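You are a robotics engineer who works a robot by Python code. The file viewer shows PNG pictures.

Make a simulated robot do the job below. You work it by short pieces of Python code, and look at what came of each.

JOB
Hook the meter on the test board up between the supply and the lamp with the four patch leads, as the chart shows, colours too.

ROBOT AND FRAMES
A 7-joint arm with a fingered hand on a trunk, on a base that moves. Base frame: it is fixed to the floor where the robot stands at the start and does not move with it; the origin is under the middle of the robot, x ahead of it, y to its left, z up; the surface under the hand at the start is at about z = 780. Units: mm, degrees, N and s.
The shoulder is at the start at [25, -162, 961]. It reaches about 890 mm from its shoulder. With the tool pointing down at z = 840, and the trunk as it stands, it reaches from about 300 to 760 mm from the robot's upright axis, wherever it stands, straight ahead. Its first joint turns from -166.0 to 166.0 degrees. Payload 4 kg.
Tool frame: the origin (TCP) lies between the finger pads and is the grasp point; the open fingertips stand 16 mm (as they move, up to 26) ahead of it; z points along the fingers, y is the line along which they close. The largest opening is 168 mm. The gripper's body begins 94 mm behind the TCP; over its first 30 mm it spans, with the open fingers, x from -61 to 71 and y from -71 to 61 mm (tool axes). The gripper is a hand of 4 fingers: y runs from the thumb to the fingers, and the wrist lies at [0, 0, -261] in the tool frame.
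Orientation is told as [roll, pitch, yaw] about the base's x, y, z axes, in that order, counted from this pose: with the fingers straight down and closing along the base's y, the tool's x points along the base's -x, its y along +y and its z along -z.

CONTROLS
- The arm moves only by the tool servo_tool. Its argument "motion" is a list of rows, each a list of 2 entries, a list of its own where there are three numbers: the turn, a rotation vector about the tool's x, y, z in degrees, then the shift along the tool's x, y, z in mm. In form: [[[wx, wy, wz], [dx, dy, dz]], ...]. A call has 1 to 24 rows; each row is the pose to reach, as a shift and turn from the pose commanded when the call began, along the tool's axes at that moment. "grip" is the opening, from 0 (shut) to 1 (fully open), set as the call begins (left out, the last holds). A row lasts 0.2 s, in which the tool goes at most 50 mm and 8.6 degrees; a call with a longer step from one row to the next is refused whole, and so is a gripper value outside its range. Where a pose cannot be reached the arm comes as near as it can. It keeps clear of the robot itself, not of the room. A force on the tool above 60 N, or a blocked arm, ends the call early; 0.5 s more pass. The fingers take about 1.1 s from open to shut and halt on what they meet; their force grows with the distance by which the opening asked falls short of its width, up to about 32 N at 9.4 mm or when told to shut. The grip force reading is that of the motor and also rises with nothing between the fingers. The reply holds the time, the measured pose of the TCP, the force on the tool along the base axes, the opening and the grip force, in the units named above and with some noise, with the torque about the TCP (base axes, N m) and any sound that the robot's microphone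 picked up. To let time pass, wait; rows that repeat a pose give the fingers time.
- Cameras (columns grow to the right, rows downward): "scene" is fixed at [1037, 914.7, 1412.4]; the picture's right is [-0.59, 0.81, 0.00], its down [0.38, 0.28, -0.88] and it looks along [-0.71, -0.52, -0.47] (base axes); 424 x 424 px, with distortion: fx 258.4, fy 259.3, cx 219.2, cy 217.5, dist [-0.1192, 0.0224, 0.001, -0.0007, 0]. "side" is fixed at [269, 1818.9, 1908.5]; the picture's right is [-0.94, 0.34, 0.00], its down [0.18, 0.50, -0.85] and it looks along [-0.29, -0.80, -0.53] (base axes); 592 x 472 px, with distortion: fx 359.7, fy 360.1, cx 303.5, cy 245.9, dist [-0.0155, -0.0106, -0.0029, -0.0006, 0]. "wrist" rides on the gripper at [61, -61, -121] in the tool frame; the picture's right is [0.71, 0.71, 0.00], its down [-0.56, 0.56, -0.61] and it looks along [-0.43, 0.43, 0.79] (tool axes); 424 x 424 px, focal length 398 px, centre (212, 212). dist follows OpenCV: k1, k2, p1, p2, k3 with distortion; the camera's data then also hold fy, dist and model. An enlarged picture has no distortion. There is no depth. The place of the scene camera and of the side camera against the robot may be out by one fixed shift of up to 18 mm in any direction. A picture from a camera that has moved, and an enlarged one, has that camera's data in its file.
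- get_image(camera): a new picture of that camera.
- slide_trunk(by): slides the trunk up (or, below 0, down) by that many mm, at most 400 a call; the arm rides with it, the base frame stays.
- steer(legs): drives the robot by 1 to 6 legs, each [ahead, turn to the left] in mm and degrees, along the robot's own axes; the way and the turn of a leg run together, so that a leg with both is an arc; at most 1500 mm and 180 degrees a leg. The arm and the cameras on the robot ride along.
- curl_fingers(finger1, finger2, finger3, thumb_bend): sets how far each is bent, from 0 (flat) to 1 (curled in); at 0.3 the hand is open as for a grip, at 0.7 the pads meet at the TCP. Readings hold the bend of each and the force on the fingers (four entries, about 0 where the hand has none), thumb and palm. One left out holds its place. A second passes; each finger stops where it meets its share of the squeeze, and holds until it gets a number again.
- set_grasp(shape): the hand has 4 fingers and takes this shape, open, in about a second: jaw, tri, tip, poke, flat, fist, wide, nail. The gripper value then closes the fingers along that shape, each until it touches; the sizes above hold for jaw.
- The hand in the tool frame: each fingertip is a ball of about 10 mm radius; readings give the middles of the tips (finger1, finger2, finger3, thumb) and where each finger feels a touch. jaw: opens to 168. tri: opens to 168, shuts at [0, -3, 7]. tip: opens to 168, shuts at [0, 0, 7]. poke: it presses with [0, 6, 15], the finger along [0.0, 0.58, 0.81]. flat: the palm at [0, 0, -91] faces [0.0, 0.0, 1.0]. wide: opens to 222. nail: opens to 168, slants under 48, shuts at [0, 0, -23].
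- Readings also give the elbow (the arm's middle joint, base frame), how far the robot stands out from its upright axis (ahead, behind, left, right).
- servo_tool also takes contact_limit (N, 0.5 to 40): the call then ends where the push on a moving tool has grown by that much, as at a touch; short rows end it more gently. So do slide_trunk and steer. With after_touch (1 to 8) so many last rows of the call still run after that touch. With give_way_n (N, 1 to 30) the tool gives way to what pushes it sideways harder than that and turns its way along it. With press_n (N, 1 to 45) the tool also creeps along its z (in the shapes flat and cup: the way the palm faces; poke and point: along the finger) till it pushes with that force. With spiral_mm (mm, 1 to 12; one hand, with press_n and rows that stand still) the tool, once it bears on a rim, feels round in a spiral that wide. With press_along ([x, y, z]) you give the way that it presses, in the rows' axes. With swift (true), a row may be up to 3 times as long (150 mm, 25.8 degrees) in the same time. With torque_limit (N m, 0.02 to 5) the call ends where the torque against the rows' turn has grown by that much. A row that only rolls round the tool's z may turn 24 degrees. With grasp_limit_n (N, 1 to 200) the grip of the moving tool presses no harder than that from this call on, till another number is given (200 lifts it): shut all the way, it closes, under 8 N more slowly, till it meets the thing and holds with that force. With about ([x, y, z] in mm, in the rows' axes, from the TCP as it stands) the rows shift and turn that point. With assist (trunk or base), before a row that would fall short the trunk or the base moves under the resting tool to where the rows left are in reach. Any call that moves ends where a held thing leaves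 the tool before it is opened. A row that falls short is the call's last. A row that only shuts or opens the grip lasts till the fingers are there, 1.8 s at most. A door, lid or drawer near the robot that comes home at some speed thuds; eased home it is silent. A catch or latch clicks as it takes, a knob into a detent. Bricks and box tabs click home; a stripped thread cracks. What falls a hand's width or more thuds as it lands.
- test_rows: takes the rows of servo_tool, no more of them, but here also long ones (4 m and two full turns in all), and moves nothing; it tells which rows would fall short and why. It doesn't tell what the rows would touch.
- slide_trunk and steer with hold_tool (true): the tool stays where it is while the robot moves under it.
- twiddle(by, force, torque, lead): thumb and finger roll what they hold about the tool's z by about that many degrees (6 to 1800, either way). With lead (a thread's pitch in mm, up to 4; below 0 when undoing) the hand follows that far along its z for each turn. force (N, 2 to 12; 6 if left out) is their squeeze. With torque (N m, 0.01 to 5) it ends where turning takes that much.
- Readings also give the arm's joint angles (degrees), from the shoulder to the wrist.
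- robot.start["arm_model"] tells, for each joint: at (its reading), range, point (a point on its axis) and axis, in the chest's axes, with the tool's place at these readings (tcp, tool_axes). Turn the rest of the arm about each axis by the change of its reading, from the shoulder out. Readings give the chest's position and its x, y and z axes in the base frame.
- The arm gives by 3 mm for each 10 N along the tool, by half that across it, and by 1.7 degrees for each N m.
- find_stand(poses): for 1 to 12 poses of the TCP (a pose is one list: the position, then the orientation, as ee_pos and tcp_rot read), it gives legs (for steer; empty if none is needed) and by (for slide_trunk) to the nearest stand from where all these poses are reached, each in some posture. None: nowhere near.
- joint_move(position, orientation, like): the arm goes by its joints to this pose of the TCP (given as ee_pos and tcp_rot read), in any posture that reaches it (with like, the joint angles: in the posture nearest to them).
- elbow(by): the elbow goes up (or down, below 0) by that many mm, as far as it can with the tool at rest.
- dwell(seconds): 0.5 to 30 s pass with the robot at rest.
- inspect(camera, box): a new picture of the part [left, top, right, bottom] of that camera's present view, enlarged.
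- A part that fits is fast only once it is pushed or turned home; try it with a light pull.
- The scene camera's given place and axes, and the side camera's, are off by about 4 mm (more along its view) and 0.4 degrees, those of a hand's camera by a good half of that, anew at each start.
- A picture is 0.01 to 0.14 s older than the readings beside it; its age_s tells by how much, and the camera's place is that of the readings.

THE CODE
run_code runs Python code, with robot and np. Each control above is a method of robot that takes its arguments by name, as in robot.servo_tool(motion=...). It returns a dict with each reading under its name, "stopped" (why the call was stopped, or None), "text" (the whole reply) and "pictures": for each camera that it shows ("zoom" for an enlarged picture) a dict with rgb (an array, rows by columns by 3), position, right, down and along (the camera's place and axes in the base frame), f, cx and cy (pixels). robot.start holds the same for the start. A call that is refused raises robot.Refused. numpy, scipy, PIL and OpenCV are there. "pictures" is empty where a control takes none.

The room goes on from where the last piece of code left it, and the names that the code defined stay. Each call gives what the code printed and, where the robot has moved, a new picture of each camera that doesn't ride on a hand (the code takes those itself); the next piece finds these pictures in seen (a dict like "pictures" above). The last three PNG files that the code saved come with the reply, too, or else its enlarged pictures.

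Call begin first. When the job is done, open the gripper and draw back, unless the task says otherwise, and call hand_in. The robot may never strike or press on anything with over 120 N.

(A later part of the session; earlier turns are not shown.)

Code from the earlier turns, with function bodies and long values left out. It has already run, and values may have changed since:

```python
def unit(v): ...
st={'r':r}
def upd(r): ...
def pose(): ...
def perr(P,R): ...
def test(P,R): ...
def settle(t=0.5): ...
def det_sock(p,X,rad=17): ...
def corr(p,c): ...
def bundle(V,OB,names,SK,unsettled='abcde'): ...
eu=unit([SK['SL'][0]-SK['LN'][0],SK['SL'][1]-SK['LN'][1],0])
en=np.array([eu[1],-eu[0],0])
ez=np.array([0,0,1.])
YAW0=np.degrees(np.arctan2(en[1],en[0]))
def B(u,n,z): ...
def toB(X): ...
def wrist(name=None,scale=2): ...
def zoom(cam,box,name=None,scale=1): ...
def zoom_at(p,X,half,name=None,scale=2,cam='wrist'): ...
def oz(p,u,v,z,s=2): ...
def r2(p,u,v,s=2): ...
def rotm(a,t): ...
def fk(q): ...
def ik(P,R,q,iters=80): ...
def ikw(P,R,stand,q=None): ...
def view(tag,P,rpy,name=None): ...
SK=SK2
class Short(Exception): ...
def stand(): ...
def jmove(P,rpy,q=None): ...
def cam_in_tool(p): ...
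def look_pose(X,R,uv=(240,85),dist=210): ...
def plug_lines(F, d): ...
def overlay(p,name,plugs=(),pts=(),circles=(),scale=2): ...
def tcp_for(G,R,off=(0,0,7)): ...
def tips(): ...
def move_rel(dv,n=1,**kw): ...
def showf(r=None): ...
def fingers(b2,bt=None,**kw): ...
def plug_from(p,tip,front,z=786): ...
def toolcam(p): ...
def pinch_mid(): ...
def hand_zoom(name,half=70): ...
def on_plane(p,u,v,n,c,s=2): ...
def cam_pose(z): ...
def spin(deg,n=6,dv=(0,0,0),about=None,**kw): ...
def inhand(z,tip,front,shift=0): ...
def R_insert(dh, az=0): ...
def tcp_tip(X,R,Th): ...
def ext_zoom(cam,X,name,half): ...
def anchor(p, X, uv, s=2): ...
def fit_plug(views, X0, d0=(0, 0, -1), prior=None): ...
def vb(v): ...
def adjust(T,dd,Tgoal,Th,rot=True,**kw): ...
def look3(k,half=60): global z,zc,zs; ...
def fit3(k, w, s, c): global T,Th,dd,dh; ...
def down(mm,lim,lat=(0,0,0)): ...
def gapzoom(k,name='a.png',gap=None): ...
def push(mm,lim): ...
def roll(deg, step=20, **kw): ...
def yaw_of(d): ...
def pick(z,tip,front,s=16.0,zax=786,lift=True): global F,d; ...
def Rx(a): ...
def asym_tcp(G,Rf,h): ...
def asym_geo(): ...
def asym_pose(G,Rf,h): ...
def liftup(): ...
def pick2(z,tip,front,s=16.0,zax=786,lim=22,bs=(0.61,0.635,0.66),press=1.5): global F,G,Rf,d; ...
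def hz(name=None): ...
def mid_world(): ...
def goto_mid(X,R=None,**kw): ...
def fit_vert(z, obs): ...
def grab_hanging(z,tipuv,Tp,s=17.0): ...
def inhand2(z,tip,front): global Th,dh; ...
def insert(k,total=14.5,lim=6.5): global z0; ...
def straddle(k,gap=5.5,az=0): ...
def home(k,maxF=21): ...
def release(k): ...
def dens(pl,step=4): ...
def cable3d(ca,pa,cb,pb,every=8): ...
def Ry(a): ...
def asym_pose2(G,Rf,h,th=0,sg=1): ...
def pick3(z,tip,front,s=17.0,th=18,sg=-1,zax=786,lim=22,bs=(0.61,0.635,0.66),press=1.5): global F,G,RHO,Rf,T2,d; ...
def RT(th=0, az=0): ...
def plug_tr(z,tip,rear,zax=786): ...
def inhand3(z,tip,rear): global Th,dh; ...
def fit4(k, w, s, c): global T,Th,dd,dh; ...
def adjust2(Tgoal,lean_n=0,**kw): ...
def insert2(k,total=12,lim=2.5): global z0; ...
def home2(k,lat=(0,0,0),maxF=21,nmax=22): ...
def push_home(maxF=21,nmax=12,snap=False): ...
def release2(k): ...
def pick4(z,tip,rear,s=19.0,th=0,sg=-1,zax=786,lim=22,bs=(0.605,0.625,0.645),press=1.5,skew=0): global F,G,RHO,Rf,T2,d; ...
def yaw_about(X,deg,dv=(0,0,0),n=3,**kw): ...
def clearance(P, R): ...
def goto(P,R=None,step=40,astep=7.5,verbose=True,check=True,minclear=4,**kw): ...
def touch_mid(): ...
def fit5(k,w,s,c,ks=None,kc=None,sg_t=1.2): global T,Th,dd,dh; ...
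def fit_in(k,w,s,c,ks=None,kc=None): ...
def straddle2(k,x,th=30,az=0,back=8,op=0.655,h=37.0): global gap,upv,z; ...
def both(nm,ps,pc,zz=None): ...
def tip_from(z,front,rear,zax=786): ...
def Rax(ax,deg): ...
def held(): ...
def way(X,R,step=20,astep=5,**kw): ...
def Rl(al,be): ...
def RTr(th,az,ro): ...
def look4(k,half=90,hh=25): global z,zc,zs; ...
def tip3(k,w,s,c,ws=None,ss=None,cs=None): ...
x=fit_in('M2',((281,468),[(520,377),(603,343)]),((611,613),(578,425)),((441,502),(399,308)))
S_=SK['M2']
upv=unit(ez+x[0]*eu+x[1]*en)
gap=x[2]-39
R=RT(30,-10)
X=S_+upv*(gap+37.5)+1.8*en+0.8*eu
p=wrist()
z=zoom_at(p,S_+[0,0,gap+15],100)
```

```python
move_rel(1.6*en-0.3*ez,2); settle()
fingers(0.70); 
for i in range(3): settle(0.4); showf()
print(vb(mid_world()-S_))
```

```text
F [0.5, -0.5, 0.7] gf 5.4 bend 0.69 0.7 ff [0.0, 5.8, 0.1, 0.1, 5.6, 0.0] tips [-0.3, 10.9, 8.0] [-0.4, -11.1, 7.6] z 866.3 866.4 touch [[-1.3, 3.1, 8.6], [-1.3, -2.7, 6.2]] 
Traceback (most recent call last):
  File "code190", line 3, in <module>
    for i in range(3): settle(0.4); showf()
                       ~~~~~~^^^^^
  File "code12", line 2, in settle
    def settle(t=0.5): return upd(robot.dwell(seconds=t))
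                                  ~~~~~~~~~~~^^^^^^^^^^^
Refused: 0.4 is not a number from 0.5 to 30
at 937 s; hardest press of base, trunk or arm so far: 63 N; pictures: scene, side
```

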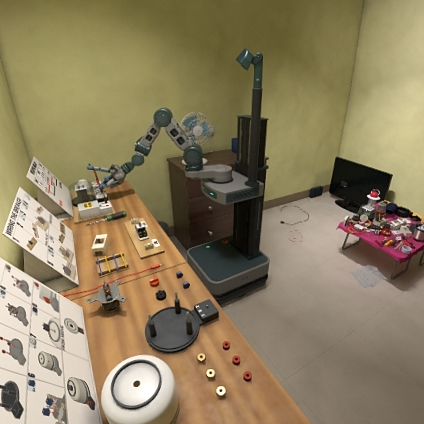

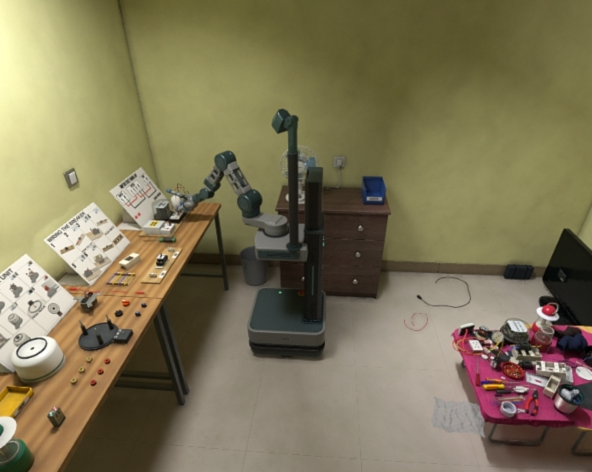

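```python
settle(); showf(); print(vb(mid_world()-S_))
sn=push_home(nmax=12)
```

```text
F [0.0, 0.2, -0.3] gf 6.1 bend 0.69 0.71 ff [0.0, 5.7, 0.1, 0.0, 5.7, 0.0] tips [-0.2, 10.3, 7.5] [0.2, -10.0, 6.4] z 866.5 867.4 touch [[-0.6, 2.7, 8.3], [-0.7, -3.1, 7.8]] 
[ 0.7  1.  43. ]
tipz 42.6 43.5 Fb [0.5 1.  1.8] ff [0.0, 6.1, 0.0, 0.0, 6.2, 0.0] [-0.2, 10.3, 7.5] [0.2, -10.0, 6.4]  []
tipz 41.6 42.6 Fb [-0.   0.9  5.6] ff [0.1, 6.8, 0.0, 0.0, 6.9, 0.0] [0.1, 10.3, 7.6] [0.3, -8.7, 6.0]  []
tipz 39.7 39.7 Fb [-0.5 -0.2  6.5] ff [0.0, 3.3, 0.0, 0.0, 3.7, 0.0] [0.1, 10.3, 7.6] [-0.4, -11.1, 6.7]  []
tipz 39.4 39.4 Fb [0.3 0.6 6.9] ff [0.1, 5.8, 0.1, 0.0, 6.1, 0.0] [-0.2, 9.6, 6.9] [-0.4, -11.1, 6.7]  []
tipz 39.1 40.4 Fb [ 1.1 -1.  10.1] ff [0.0, 6.0, 0.1, 0.0, 7.0, 0.0] [-0.8, 10.9, 8.0] [-0.3, -9.4, 6.3]  []
tipz 39.1 39.3 Fb [ 0.8  0.6 11.9] ff [0.0, 7.2, 0.1, 0.1, 9.5, 0.0] [-0.1, 11.7, 6.2] [0.6, -8.1, 7.0]  []
tipz 36.3 36.5 Fb [ 2.  -0.3  9.7] ff [0.0, 6.6, 0.1, 0.0, 8.7, 0.0] [-0.1, 11.7, 6.2] [0.6, -8.1, 7.0]  ['heard: snap']
tipz 36.1 36.3 Fb [ 1.2 -1.1 12.3] ff [0.0, 7.7, 0.0, 0.0, 9.9, 0.1] [-0.1, 11.7, 6.2] [0.6, -8.1, 7.0]  []
tipz 36.1 36.4 Fb [ 0.2 -0.8 14.3] ff [0.1, 7.0, 0.0, 0.1, 7.8, 0.1] [-0.5, 12.0, 6.6] [0.0, -11.2, 6.9]  []
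tipz 33.8 34.0 Fb [ 2.8 -2.5 17.1] ff [0.0, 7.0, 0.0, 0.0, 10.6, 0.0] [-0.5, 12.0, 6.6] [0.0, -11.2, 6.9]  []
SNAP True
at 946 s; hardest press of base, trunk or arm so far: 63 N; pictures: scene, side
```

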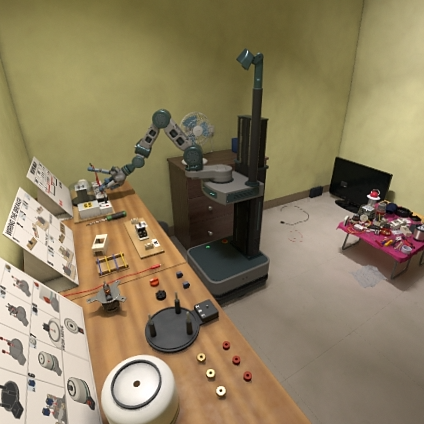

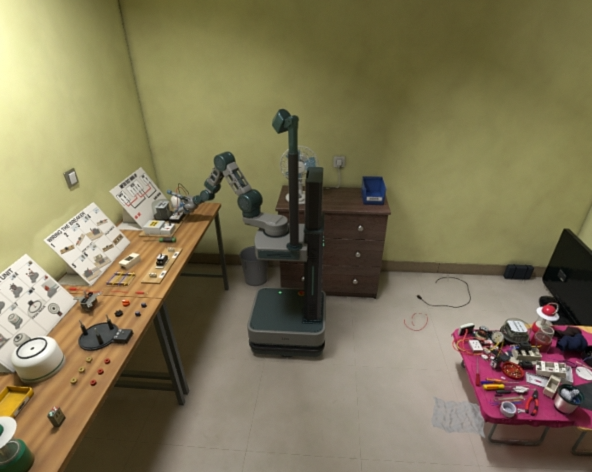

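```python
release2('M2')
move_rel(-50*en+15*ez,5,contact_limit=5); move_rel(-40*en+80*ez,4); settle()
p=wrist('a.png')
zs=ext_zoom('side',B(-30,0,860),'b.png',24); zc=ext_zoom('scene',B(-30,0,860),'c.png',24)
```

```text
F [1.4, 0.2, -0.8] gf 0.0 bend 0.64 0.64 ff [0.0, 0.0, 0.0, 0.0, 0.0, 0.0] tips [-0.1, 21.5, 7.2] [-0.2, -23.1, 7.2] z 856.5 856.4 touch [] 
F [0.4, 0.0, -0.1] gf 0.0 bend 0.64 0.64 ff [0.1, 0.0, 0.0, 0.1, 0.0, 0.1] tips [-0.1, 21.5, 7.2] [-0.2, -23.1, 7.2] z 866.8 866.7 touch []
at 954 s; hardest press of base, trunk or arm so far: 63 N; pictures: scene, side, a.png, b.png, c.png
```

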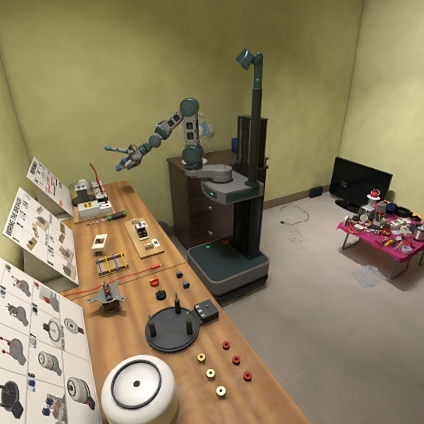

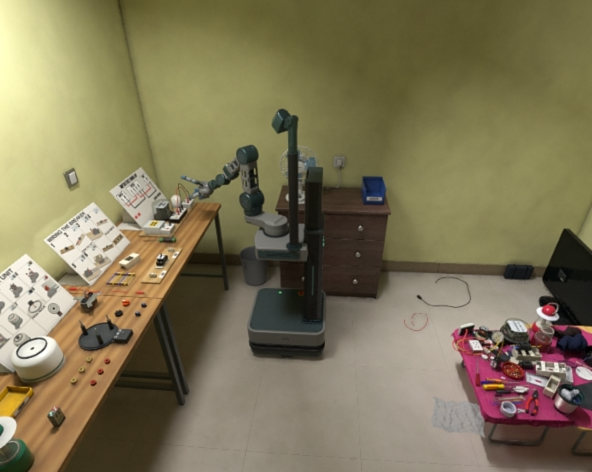

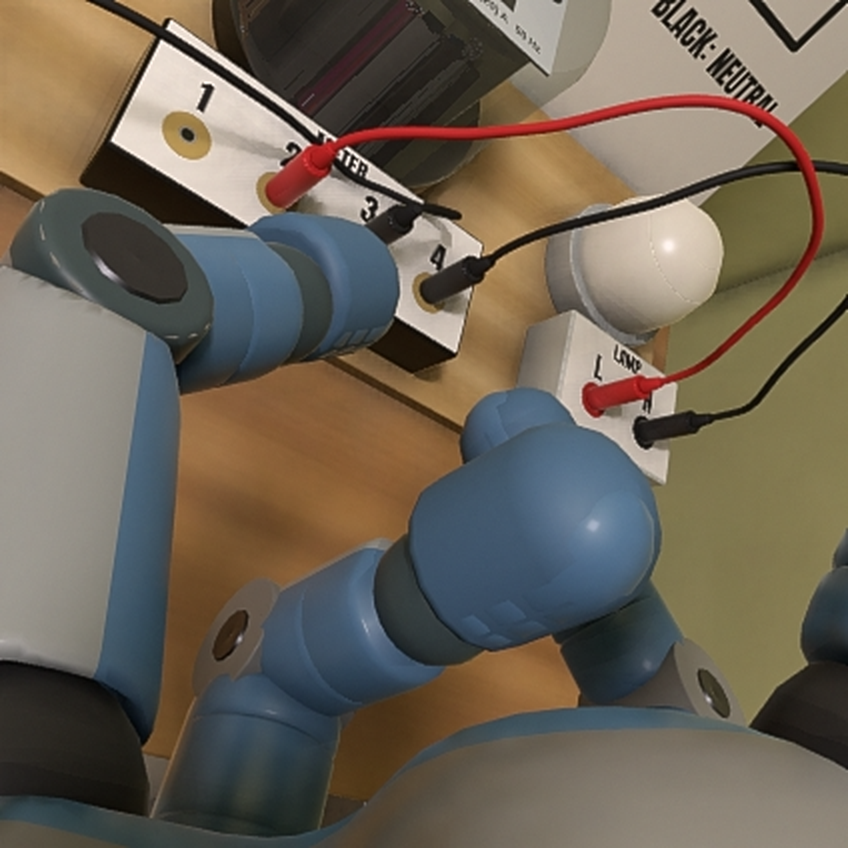

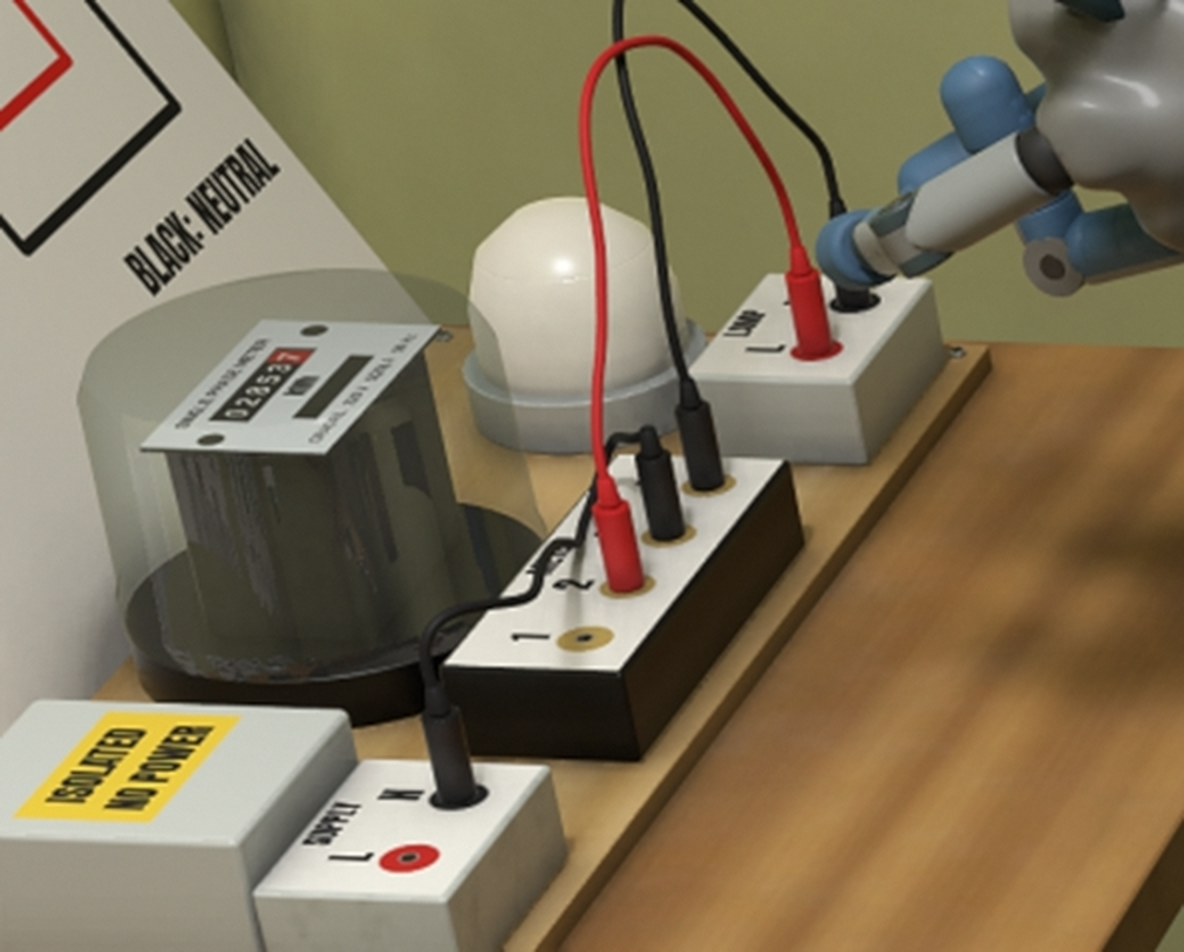

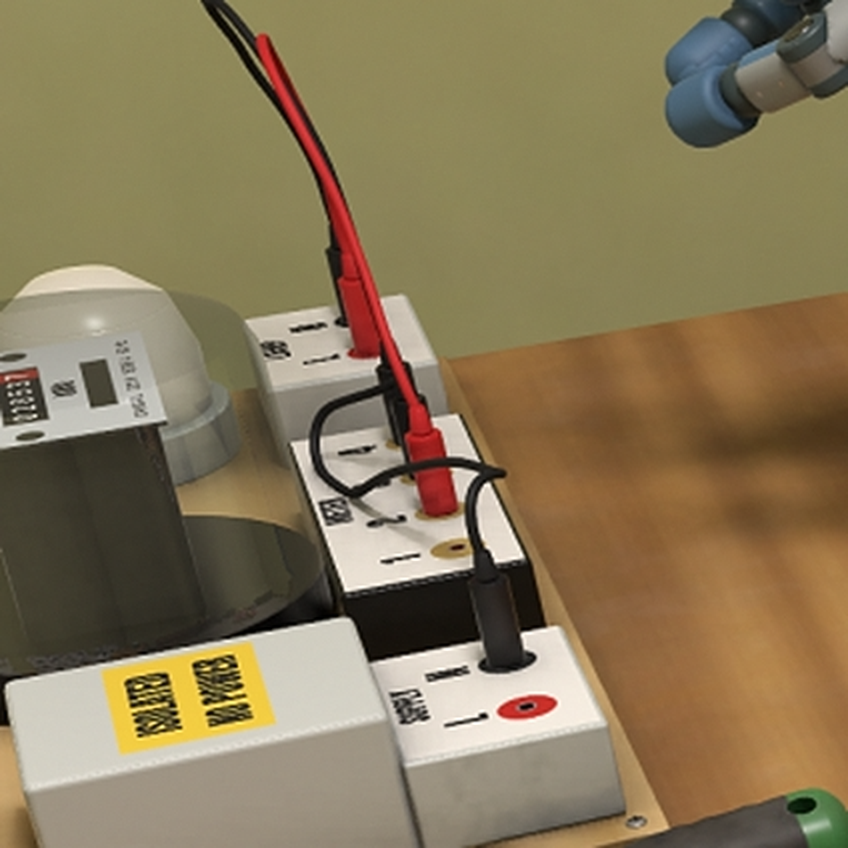

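```python
cb=anchor(zc,SK['M1'],(456,547)); cw=anchor(p,SK['M1'],(187,135))
cable3d(cw,[(90,0),(170,43),(250,95),(310,133)],cb,[(490,470),(470,465),(430,462),(390,472),(370,484)],every=10)
def st_of(u,n,hd,zc=1019):
    X=B(u,n,0); return (X[0],X[1],YAW0+hd,zc)
print(toB(np.array([*stand()[:2],0])),stand(),YAW0)
tests={'pinch':(B(718,-35,790),RT(60,0)),'lift':(B(718,-40,1200),RT(70,0)),'carry':(B(450,-110,1290),RT(60,0)),'lay':(B(140,-120,1200),RT(60,0)),
 'M1d':(B(0,0,905),RTr(25,0,17)),'M1p':(B(0,0,862),RT(30,-10)),'SLp':(B(148,0,862),RT(30,-10)),'SLd':(B(148,0,905),RTr(25,0,17))}
q0=[30,5,25,120,-30,-15,65]
for s_ in [(400,-600,20),(450,-600,20),(500,-600,20),(450,-600,40),(500,-620,10),(520,-600,0)]:
    out=[]
    for k,(X,R) in tests.items():
        q,e,m=ikw(tcp_for(X,R),R,st_of(*s_),q0); out.append('%s e%.0f m%.0f'%(k,e,m))
    print(s_,out)
ext_zoom('side',B(650,50,800),'b.png',45); ext_zoom('scene',B(718,50,800),'c.png',55)
```

```text
[ 45. -12. 867.] 1.3
[ 36.  -8. 866.] 0.2
[ 25.  -4. 863.] 0.1
[ 14.  -1. 860.] 0.3
[  2.   3. 857.] 0.1
[-12.   9. 851.] 0.0
[-27.  15. 844.] 0.0
[-36.  20. 839.] 0.2
[ 185.6 -739.     0. ] (-263.0, 49.2, np.float64(-23.352815312199144), 1018.6) -23.70940073700699
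(400, -600, 20) ['pinch e0 m36', 'lift e3 m19', 'carry e0 m56', 'lay e0 m30', 'M1d e0 m6', 'M1p e0 m13', 'SLp e0 m9', 'SLd e0 m11']
(450, -600, 20) ['pinch e0 m36', 'lift e0 m28', 'carry e0 m57', 'lay e415 m0', 'M1d e0 m1', 'M1p e0 m14', 'SLp e0 m11', 'SLd e0 m12']
(500, -600, 20) ['pinch e0 m36', 'lift e0 m30', 'carry e0 m55', 'lay e412 m0', 'M1d e45 m0', 'M1p e0 m15', 'SLp e0 m12', 'SLd e0 m11']
(450, -600, 40) ['pinch e0 m36', 'lift e0 m31', 'carry e0 m55', 'lay e0 m23', 'M1d e7 m0', 'M1p e0 m14', 'SLp e0 m10', 'SLd e0 m12']
(500, -620, 10) ['pinch e0 m36', 'lift e0 m30', 'carry e0 m53', 'lay e292 m1', 'M1d e29 m0', 'M1p e0 m15', 'SLp e0 m13', 'SLd e0 m13']
(520, -600, 0) ['pinch e0 m37', 'lift e0 m27', 'carry e0 m56', 'lay e495 m0', 'M1d e45 m0', 'M1p e0 m15', 'SLp e0 m13', 'SLd e0 m11']
at 954 s; hardest press of base, trunk or arm so far: 63 N; pictures: b.png, c.png
```

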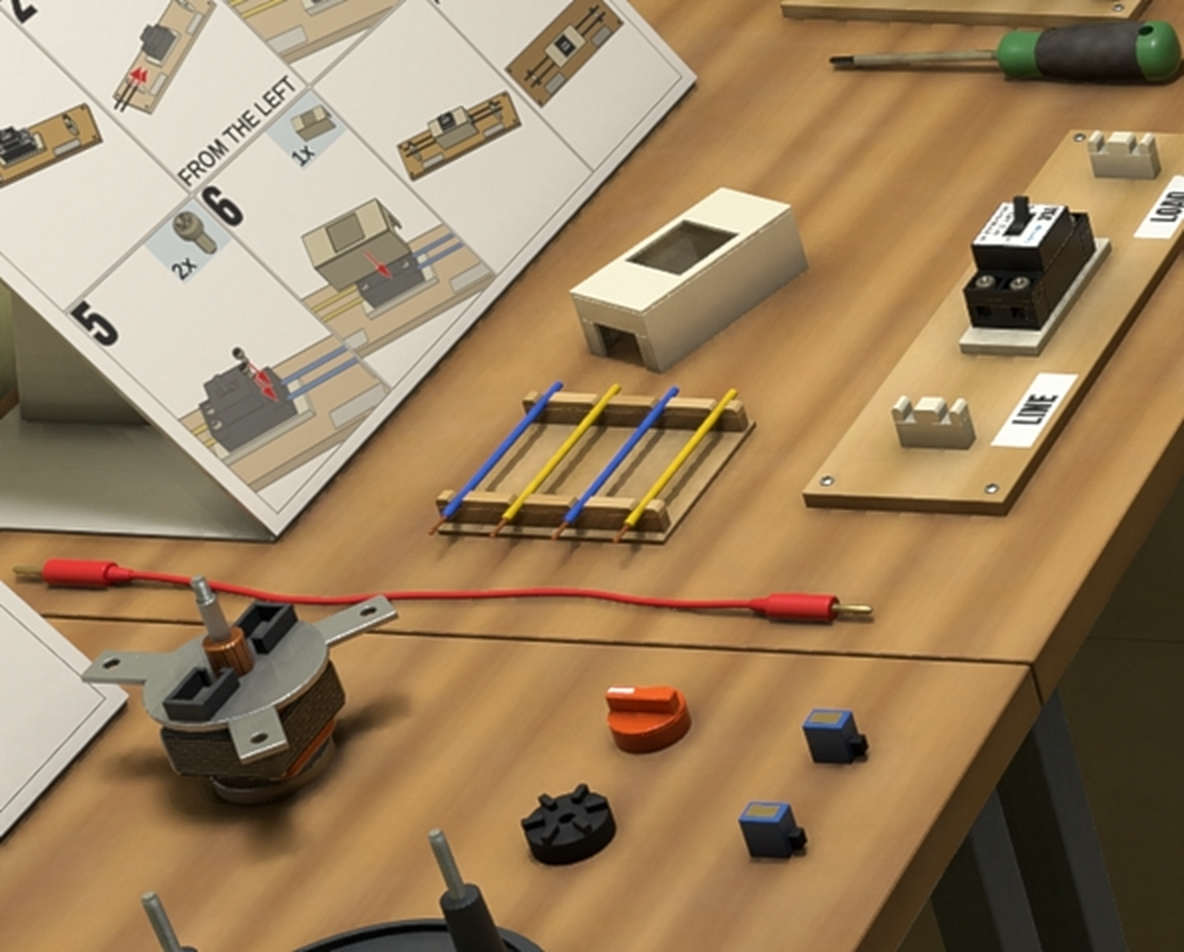

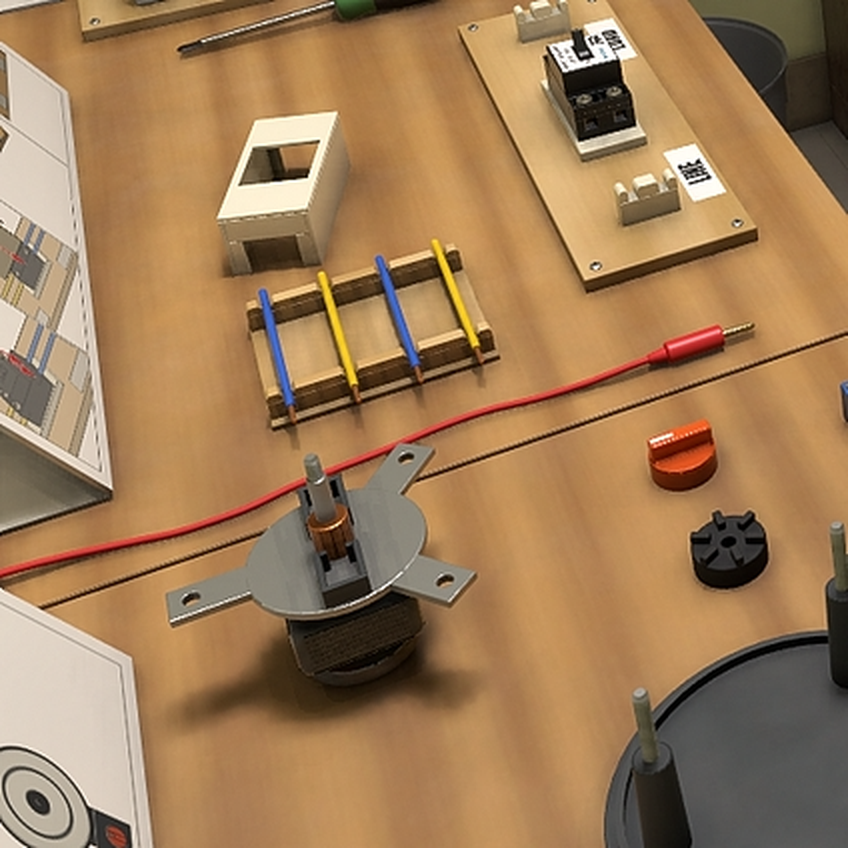

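```python
ca=anchor(zs,SK['M1'],(584,638))
CA=cable3d(ca,[(433,685),(428,650),(437,620),(470,605),(525,598),(540,575),(548,548),(575,543),(588,505),(605,450),(620,438),(645,432)],cb,[(484,552),(474,520),(478,490),(503,473),(470,465),(430,462),(390,472),(358,492),(325,475),(315,440),(330,405),(385,388)],every=7)
```

```text
[109.  -0. 863.] 0.9
[107.  -0. 871.] 0.2
[107.  -2. 880.] 0.3
[115.  -8. 888.] 0.2
[104.  -9. 887.] 0.1
[ 88. -10. 882.] 0.3
[ 72. -12. 875.] 0.2
[ 55. -12. 870.] 0.1
[ 31.  -6. 865.] 0.2
[ 11.   1. 860.] 0.2
[ -8.   7. 853.] 0.1
[-30.  10. 844.] 0.3
[-46.  18. 835.] 0.2
[-65.  26. 828.] 0.2
[-88.  31. 826.] 0.2
[-98.  31. 832.] 0.1
[-101.   28.  840.] 0.1
[-105.   23.  845.] 0.8
[-88.  15. 853.] 0.2
[-86.   6. 856.] 0.4
[-86.   6. 856.] 0.4
at 954 s; hardest press of base, trunk or arm so far: 63 N; pictures: none, as the robot has not moved
```

```python
fingers(0.69)
R=RT(25,0)
goto(tcp_for(B(38,-90,930),R),R); goto(tcp_for(B(38,-30,866),R),R,15,5,contact_limit=3); settle()
goto(tcp_for(B(38,28,864),R),R,4,5,contact_limit=3); upd(robot.dwell(seconds=1)); showf()
p=wrist('a.png'); zs=ext_zoom('side',B(10,0,850),'b.png',18); zc=ext_zoom('scene',B(10,0,850),'c.png',18)
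```

```text
F [-0.4, 0.5, 0.1] gf 0.1 bend 0.69 0.69 ff [0.0, 0.0, 0.0, 0.1, 0.0, 0.1] tips [0.4, 11.7, 7.3] [0.1, -11.6, 7.3] z 960.5 960.2 touch [] 
goto [ 266.1 -344.3  933. ] err [ 1.3  0.4 -0.7] 0.5 F [-0.4, -0.4, 0.2] q [7.1, 42.5, 9.6, 147.7, -47.6, -23.0, 41.0] 
goto [ 321.  -368.5  869. ] err [-1.2  0.2  0.3] 0.2 F [-0.3, -0.2, -0.1] q [-4.1, 48.4, 32.8, 129.7, -46.3, -29.8, 40.2] 
goto [ 374.1 -391.8  867. ] err [-0.8 -1.5  1.5] 0.4 F [0.2, 0.4, -0.3] q [-6.1, 43.1, 37.8, 116.4, -38.2, -27.9, 52.3] 
F [-1.0, 0.0, 0.1] gf 0.0 bend 0.69 0.69 ff [0.0, 0.0, 0.1, 0.0, 0.0, 0.0] tips [0.4, 11.7, 7.3] [0.1, -11.6, 7.3] z 863.0 862.7 touch []
at 965 s; hardest press of base, trunk or arm so far: 63 N; pictures: scene, side, a.png, b.png, c.png
```

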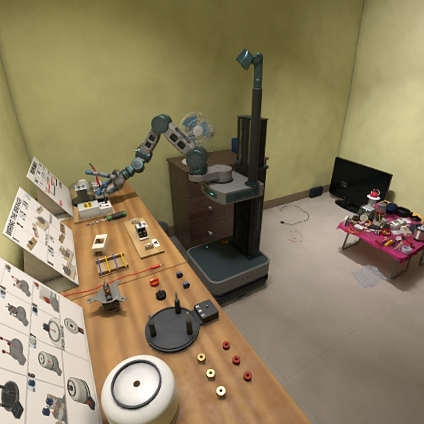

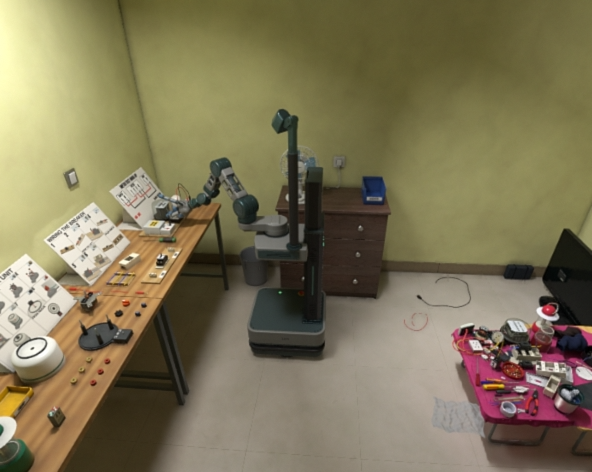

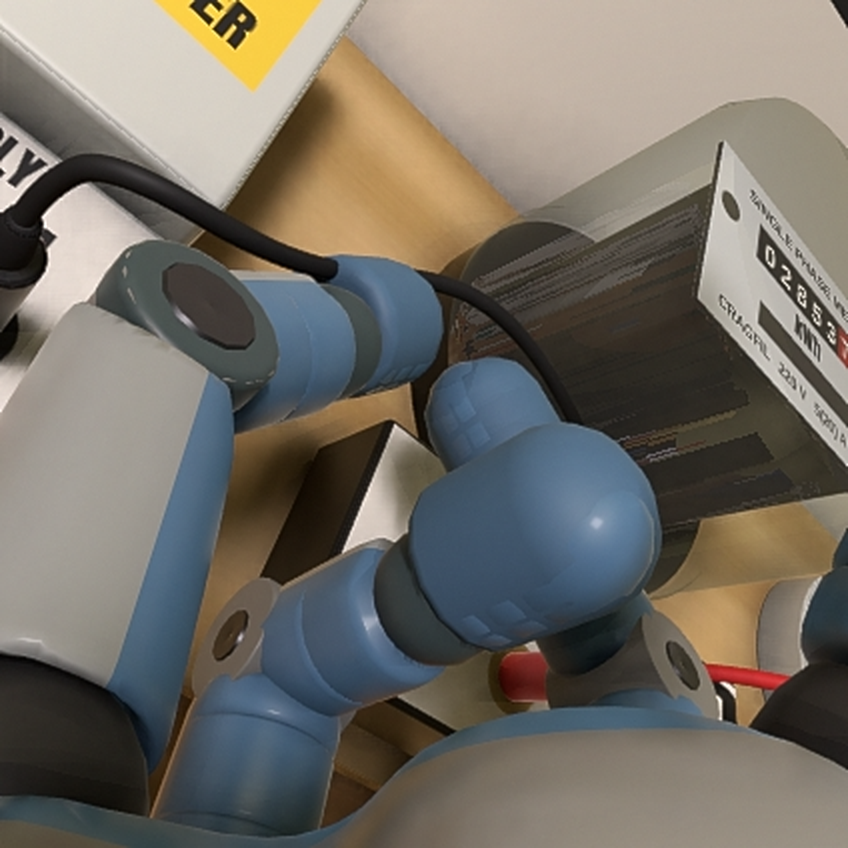

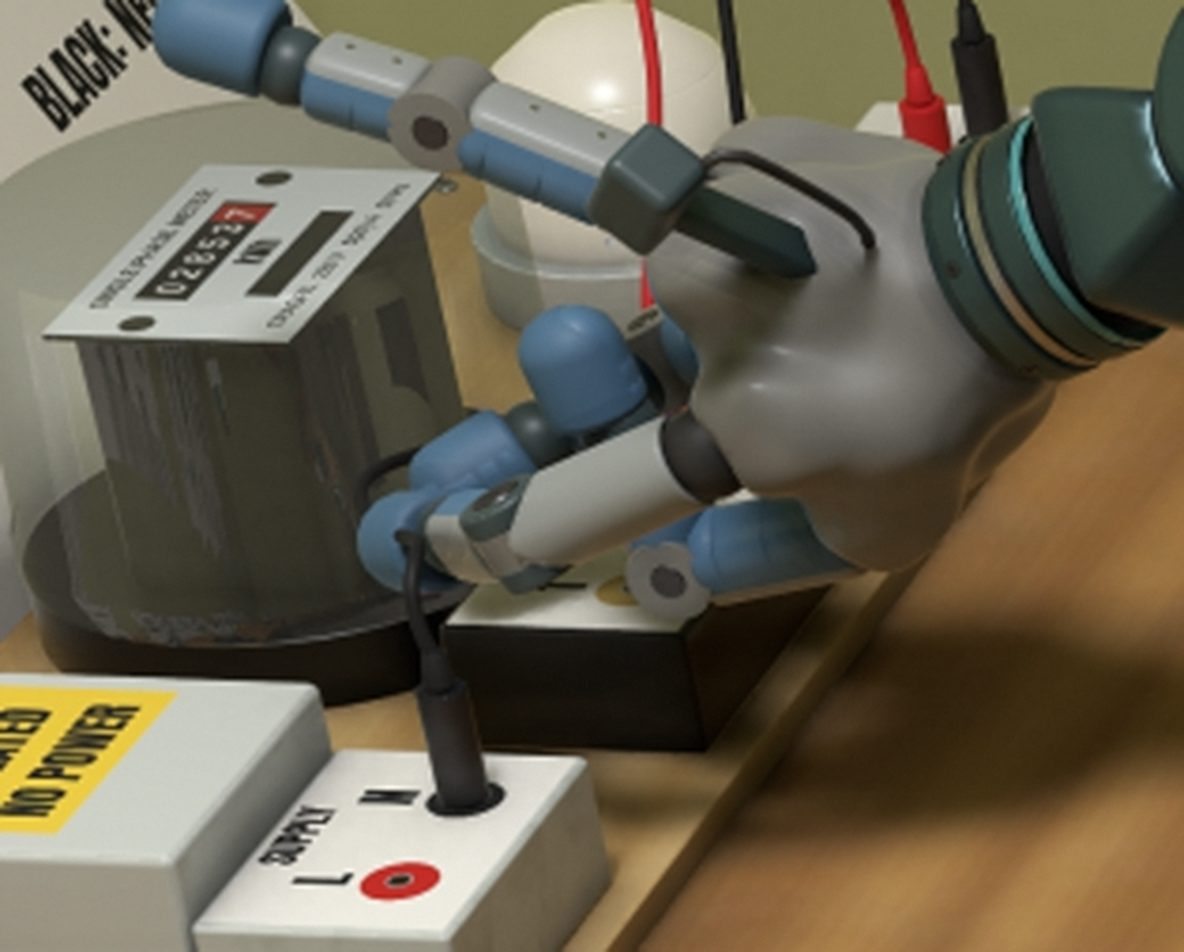

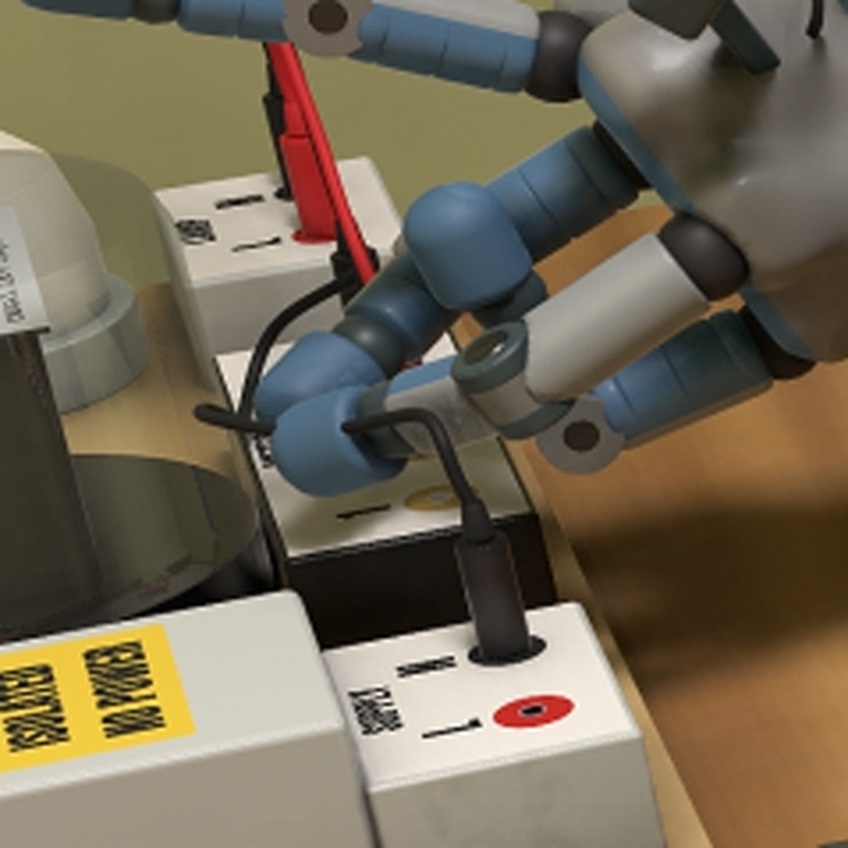

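```python
move_rel(12*en+3*eu-2*ez,4,contact_limit=3); upd(robot.dwell(seconds=3)); showf()
goto(tcp_for(B(40,-40,870),R),R,5,5,contact_limit=3); goto(tcp_for(B(40,-100,940),R),R,20,5); upd(robot.dwell(seconds=1.5))
p=wrist('a.png'); zs=ext_zoom('side',B(10,0,850),'b.png',18); zc=ext_zoom('scene',B(10,0,850),'c.png',18)
```

```text
F [0.1, 0.4, -0.4] gf 0.0 bend 0.69 0.69 ff [0.0, 0.0, 0.0, 0.0, 0.0, 0.0] tips [0.4, 11.7, 7.3] [0.1, -11.6, 7.3] z 861.3 861.0 touch [] 
goto [ 312.7 -362.6  873. ] err [ 1.   0.9 -0.3] 0.5 F [0.1, -0.2, 0.1] q [-3.1, 48.9, 30.8, 133.0, -47.7, -29.5, 38.5] 
goto [ 257.7 -338.5  943. ] err [ 0.7 -2.3 -0. ] 0.3 F [0.0, -0.3, -0.3] q [-8.0, 67.5, 12.0, 142.6, -53.6, -13.8, 36.7]
at 976 s; hardest press of base, trunk or arm so far: 63 N; pictures: scene, side, a.png, b.png, c.png
```

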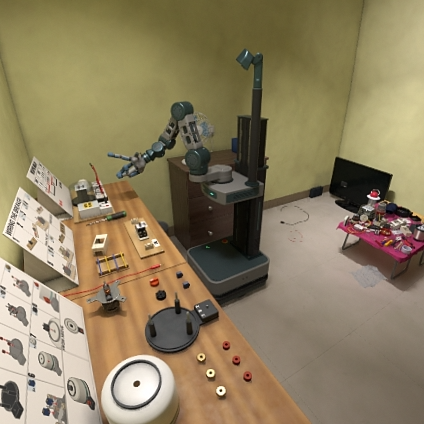

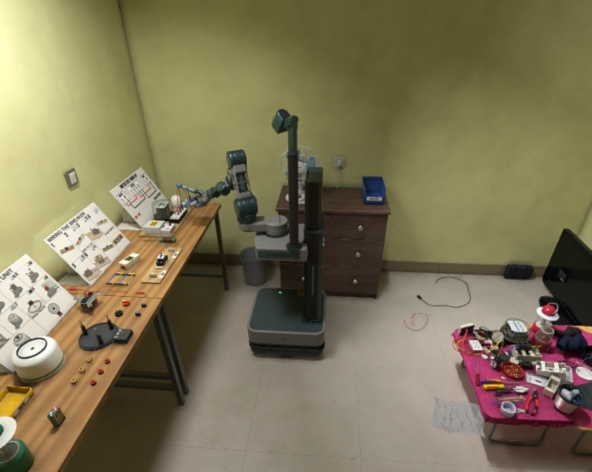

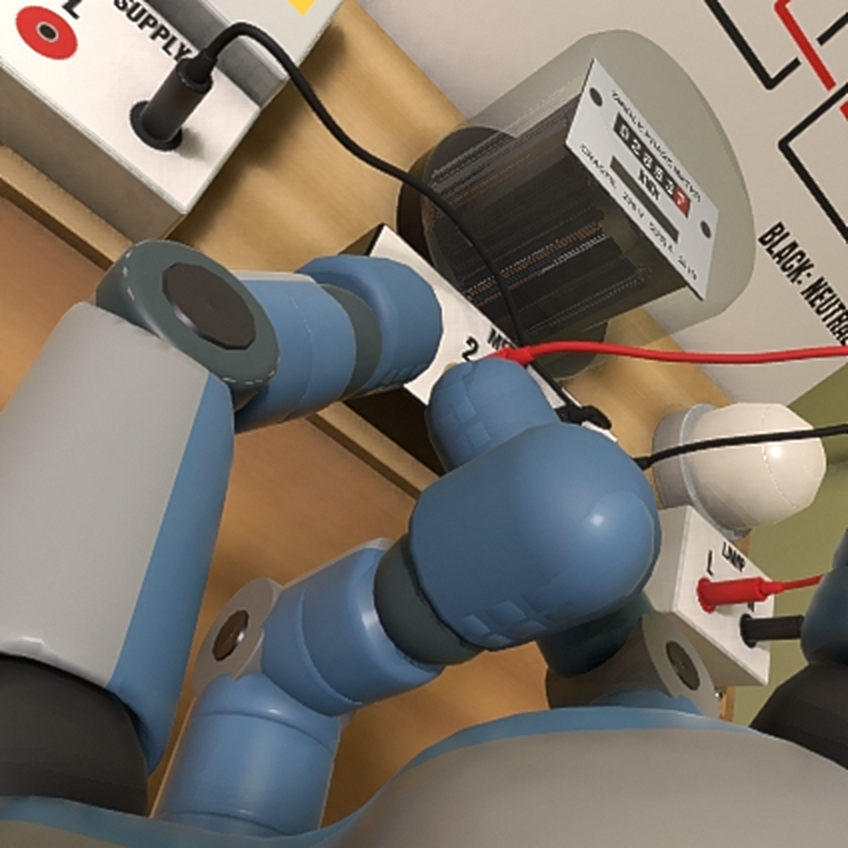

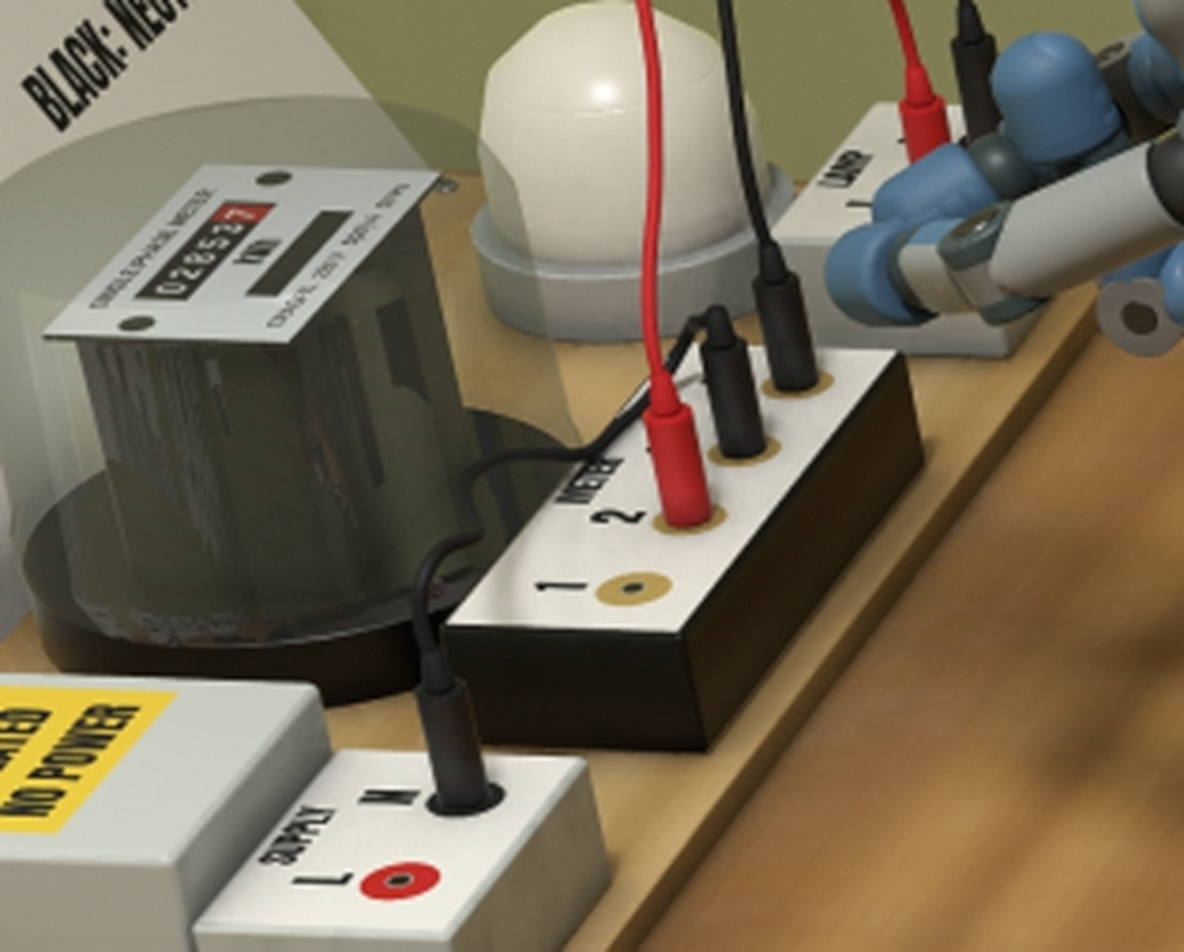

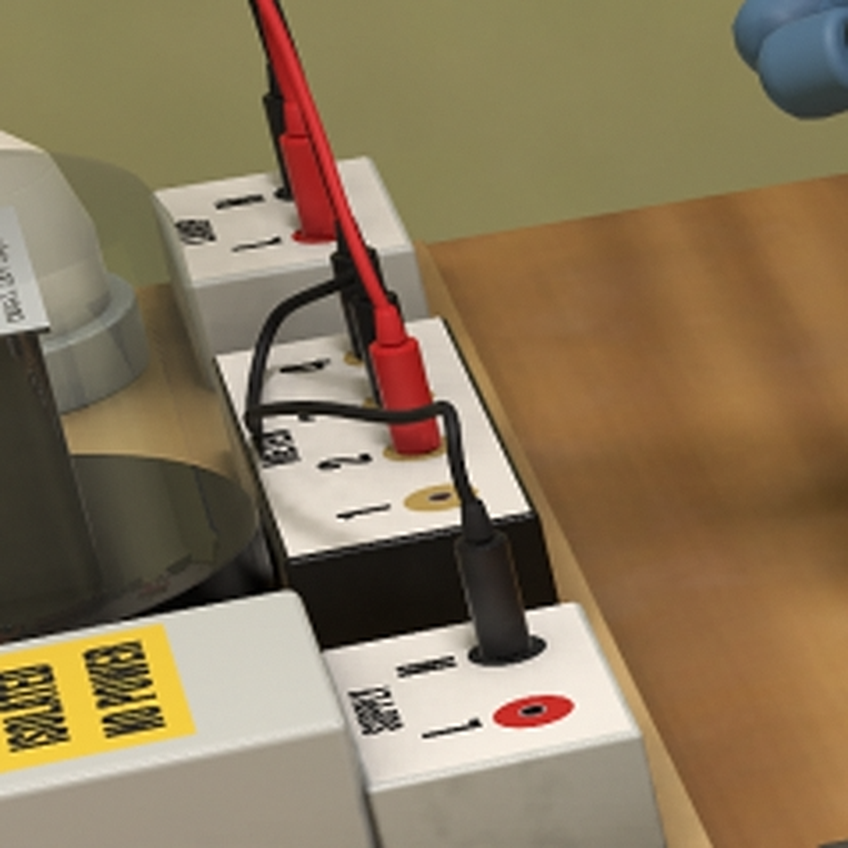

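```python
tests={'pinch':(B(718,-35,790),RT(60,0)),'lift':(B(718,-40,1200),RT(50,0)),'carry':(B(700,-110,1290),RT(40,0))}
t2={'carry':(B(200,-110,1290),RT(40,0)),'lay':(B(140,-120,1200),RT(40,0)),'lay2':(B(60,-100,1000),RT(40,0)),
 'M1d':(B(0,0,905),RTr(25,0,17)),'M1p':(B(0,0,862),RT(30,-10)),'SLp':(B(148,0,862),RT(30,-10)),'SLd':(B(148,0,905),RTr(25,0,17))}
def chk(s_,tt,q0):
    out=[]
    for k,(X,R) in tt.items():
        q,e,m=ikw(tcp_for(X,R),R,st_of(*s_),q0); out.append('%s e%.0f m%.0f %s'%(k,e,m,np.round(q).astype(int).tolist()))
    print(s_); print('  '+'\n  '.join(out))
q1=[-50,5,25,120,-30,-15,65]
chk((650,-800,90),tests,q1); chk((150,-800,90),t2,q1)
q0=[30,5,25,120,-30,-15,65]
chk((480,-660,30),tests,q0); chk((290,-700,10),t2,q0)
print(robot.start['arm_model']['joints'] if 'joints' in robot.start['arm_model'] else robot.start['arm_model'])
```

```text
(650, -800, 90)
  pinch e0 m25 [28, 41, 93, 85, -27, -77, -61]
  lift e18 m14 [16, 57, 86, 16, -30, -13, -63]
  carry e0 m36 [22, 49, 63, 38, -20, -21, -72]
(150, -800, 90)
  carry e0 m36 [22, 49, 63, 38, -20, -21, -72]
  lay e0 m63 [55, 12, 52, 75, -21, -47, -66]
  lay2 e0 m31 [68, 9, 62, 102, -33, -84, -66]
  M1d e219 m0 [16, -78, -75, 70, 47, -115, -172]
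  M1p e0 m12 [83, -8, 103, 70, -22, -103, -59]
  SLp e0 m14 [74, -18, 103, 72, -7, -101, -49]
  SLd e253 m0 [-19, -49, -77, 76, 43, -115, -172]
(480, -660, 30)
  pinch e0 m35 [-13, -22, 83, 103, -6, -79, -28]
  lift e0 m50 [-81, 60, 52, 65, 34, -34, -98]
  carry e2 m16 [-122, 119, 51, 53, 14, -28, -96]
(290, -700, 10)
  carry e0 m68 [-20, -5, 36, 70, 15, -30, -95]
  lay e0 m55 [16, -22, 38, 91, -29, -49, -64]
  lay2 e0 m31 [42, -34, 61, 104, -41, -84, -70]
  M1d e0 m13 [52, -32, 103, 68, -60, -102, -62]
  M1p e0 m13 [57, -50, 105, 67, -33, -102, -66]
  SLp e0 m12 [58, -70, 102, 72, -16, -103, -55]
  SLd e0 m11 [69, -66, 104, 65, -45, -104, -53]
{'at': [102.08, -50.96, -19.31, 114.58, -0.02, 84.73, -141.1], 'range': [[-164.0, 164.0], [-135.0, 135.0], [-84.0, 118.0], [2.0, 147.0], [-84.0, 84.0], [-115.0, 115.0], [-172.0, 172.0]], 'point': [[60.0, 0.0, -159.7], [25.3, -162.3, -79.7], [25.3, -162.3, 0.1], [-7.8, -121.1, 259.5], [126.5, -287.7, 275.8], [173.3, -345.7, 269.0], [173.3, -345.7, 199.0]], 'axis': [[-0.0001, -0.0001, -1.0], [-0.0001, -0.0001, -1.0], [0.7784, 0.6278, -0.0001], [0.7784, 0.6278, -0.0001], [-0.0577, 0.0715, -0.9958], [0.7782, 0.628, 0.0], [0.0, 0.0, -1.0]], 'slides': [False, False, False, False, False, False, False], 'tcp': [173.3, -345.7, 8.2], 'tool_axes': [[-1.0, -0.0002, 0.0], [-0.0002, 1.0, 0.0], [0.0, 0.0, -1.0]]}
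at 976 s; hardest press of base, trunk or arm so far: 63 N; pictures: none, as the robot has not moved
```

```python
q0=np.array(robot.start['arm_model']['at'],float)
P,R=pose(); print(ikw(P,R,stand()),st['r']['joint angles'])
qs=[30,5,25,120,-30,-15,65]
chk((650,-800,90),tests,[100,5,25,120,-30,-15,65]); chk((150,-800,90),t2,[100,5,25,120,-30,-15,65])
chk((480,-660,30),tests,qs); chk((290,-700,10),t2,qs); chk((400,-660,20),{**tests,**t2},qs)
```

```text
(array([-31.2,  93.2,  21.5, 126.4, -53.9,  -8.2,  40.9]), np.float64(6.333194075625545e-13), np.float64(20.61635686463191)) [-8.0, 67.4, 12.1, 142.5, -53.6, -13.9, 36.7]
(650, -800, 90)
  pinch e0 m69 [74, 22, 49, 77, -3, 24, 87]
  lift e21 m0 [88, 1, 46, 2, 0, 90, 90]
  carry e0 m31 [94, -5, 18, 33, 5, 78, 86]
(150, -800, 90)
  carry e0 m31 [94, -5, 18, 33, 5, 78, 86]
  lay e0 m60 [87, 23, 3, 75, -24, 51, 96]
  lay2 e0 m46 [83, 39, 15, 101, -25, 17, 76]
  M1d e0 m42 [88, 40, 52, 76, -42, -4, 82]
  M1p e0 m62 [82, 36, 49, 85, -16, -12, 77]
  SLp e0 m52 [71, 30, 43, 95, -1, -18, 90]
  SLd e0 m50 [79, 33, 41, 97, -29, -18, 85]
(480, -660, 30)
  pinch e0 m31 [-25, 42, 28, 116, 7, 6, 101]
  lift e0 m42 [-25, 33, 8, 61, 42, 68, 68]
  carry e2 m40 [-50, 63, 6, 48, 44, 72, 58]
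(290, -700, 10)
  carry e0 m44 [47, -34, -15, 73, -7, 71, 95]
  lay e0 m48 [51, -14, -22, 99, -34, 51, 99]
  lay2 e0 m16 [43, 15, -9, 131, -36, 16, 66]
  M1d e0 m35 [57, -1, 35, 112, -49, -14, 64]
  M1p e0 m25 [35, 18, 31, 122, -31, -25, 58]
  SLp e0 m19 [-8, 58, 28, 128, -29, -29, 59]
  SLd e0 m14 [50, -15, 23, 133, -36, -32, 73]
(400, -660, 20)
  pinch e0 m40 [-40, 33, 33, 107, 13, 12, 110]
  lift e26 m9 [-39, 20, 23, 38, 75, 67, 48]
  carry e16 m19 [103, -58, 14, 36, -65, 70, 137]
  lay e0 m34 [91, -30, -7, 85, -50, 48, 102]
  lay2 e0 m30 [68, 14, 4, 117, -46, 21, 61]
  M1d e0 m27 [77, 1, 46, 92, -57, 0, 66]
  M1p e0 m38 [60, 16, 38, 109, -39, -14, 52]
  SLp e0 m17 [32, 41, 28, 130, -40, -24, 46]
  SLd e0 m22 [70, -5, 29, 125, -51, -18, 59]
at 976 s; hardest press of base, trunk or arm so far: 63 N; pictures: none, as the robot has not moved
```

```python
R=RT(45,0)
goto(tcp_for(B(150,-90,1020),R),R)
hd=st['r']['robot x, y, heading'][2]; turn=YAW0+90-hd; print(turn)
r=upd(robot.steer(legs=[[0,float(turn)]],hold_tool=True)); print(r['stopped'],r['robot x, y, heading'],r['joint angles'],toB(pose()[0]),toB(np.array([*r['robot x, y, heading'][:2],0])),r['stands out'])
```

```text
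goto [ 312.4 -242.4 1024.9] err [-2.2  1.9 -0.2] 0.3 F [-0.7, 0.5, -0.1] q [-28.7, 59.6, -5.8, 118.6, -23.6, 24.8, 77.8] 
89.49059926299302
None [-263.8, 47.9, 67.5] [45.8, 81.0, 20.7, 85.4, -30.0, 31.8, 79.2] [ 163.4  -92.3 1024.9] [ 184.1 -739.2    0. ] [264.0, 259.0, 267.0, 736.0]
at 991 s; hardest press of base, trunk or arm so far: 63 N; pictures: scene, side
```

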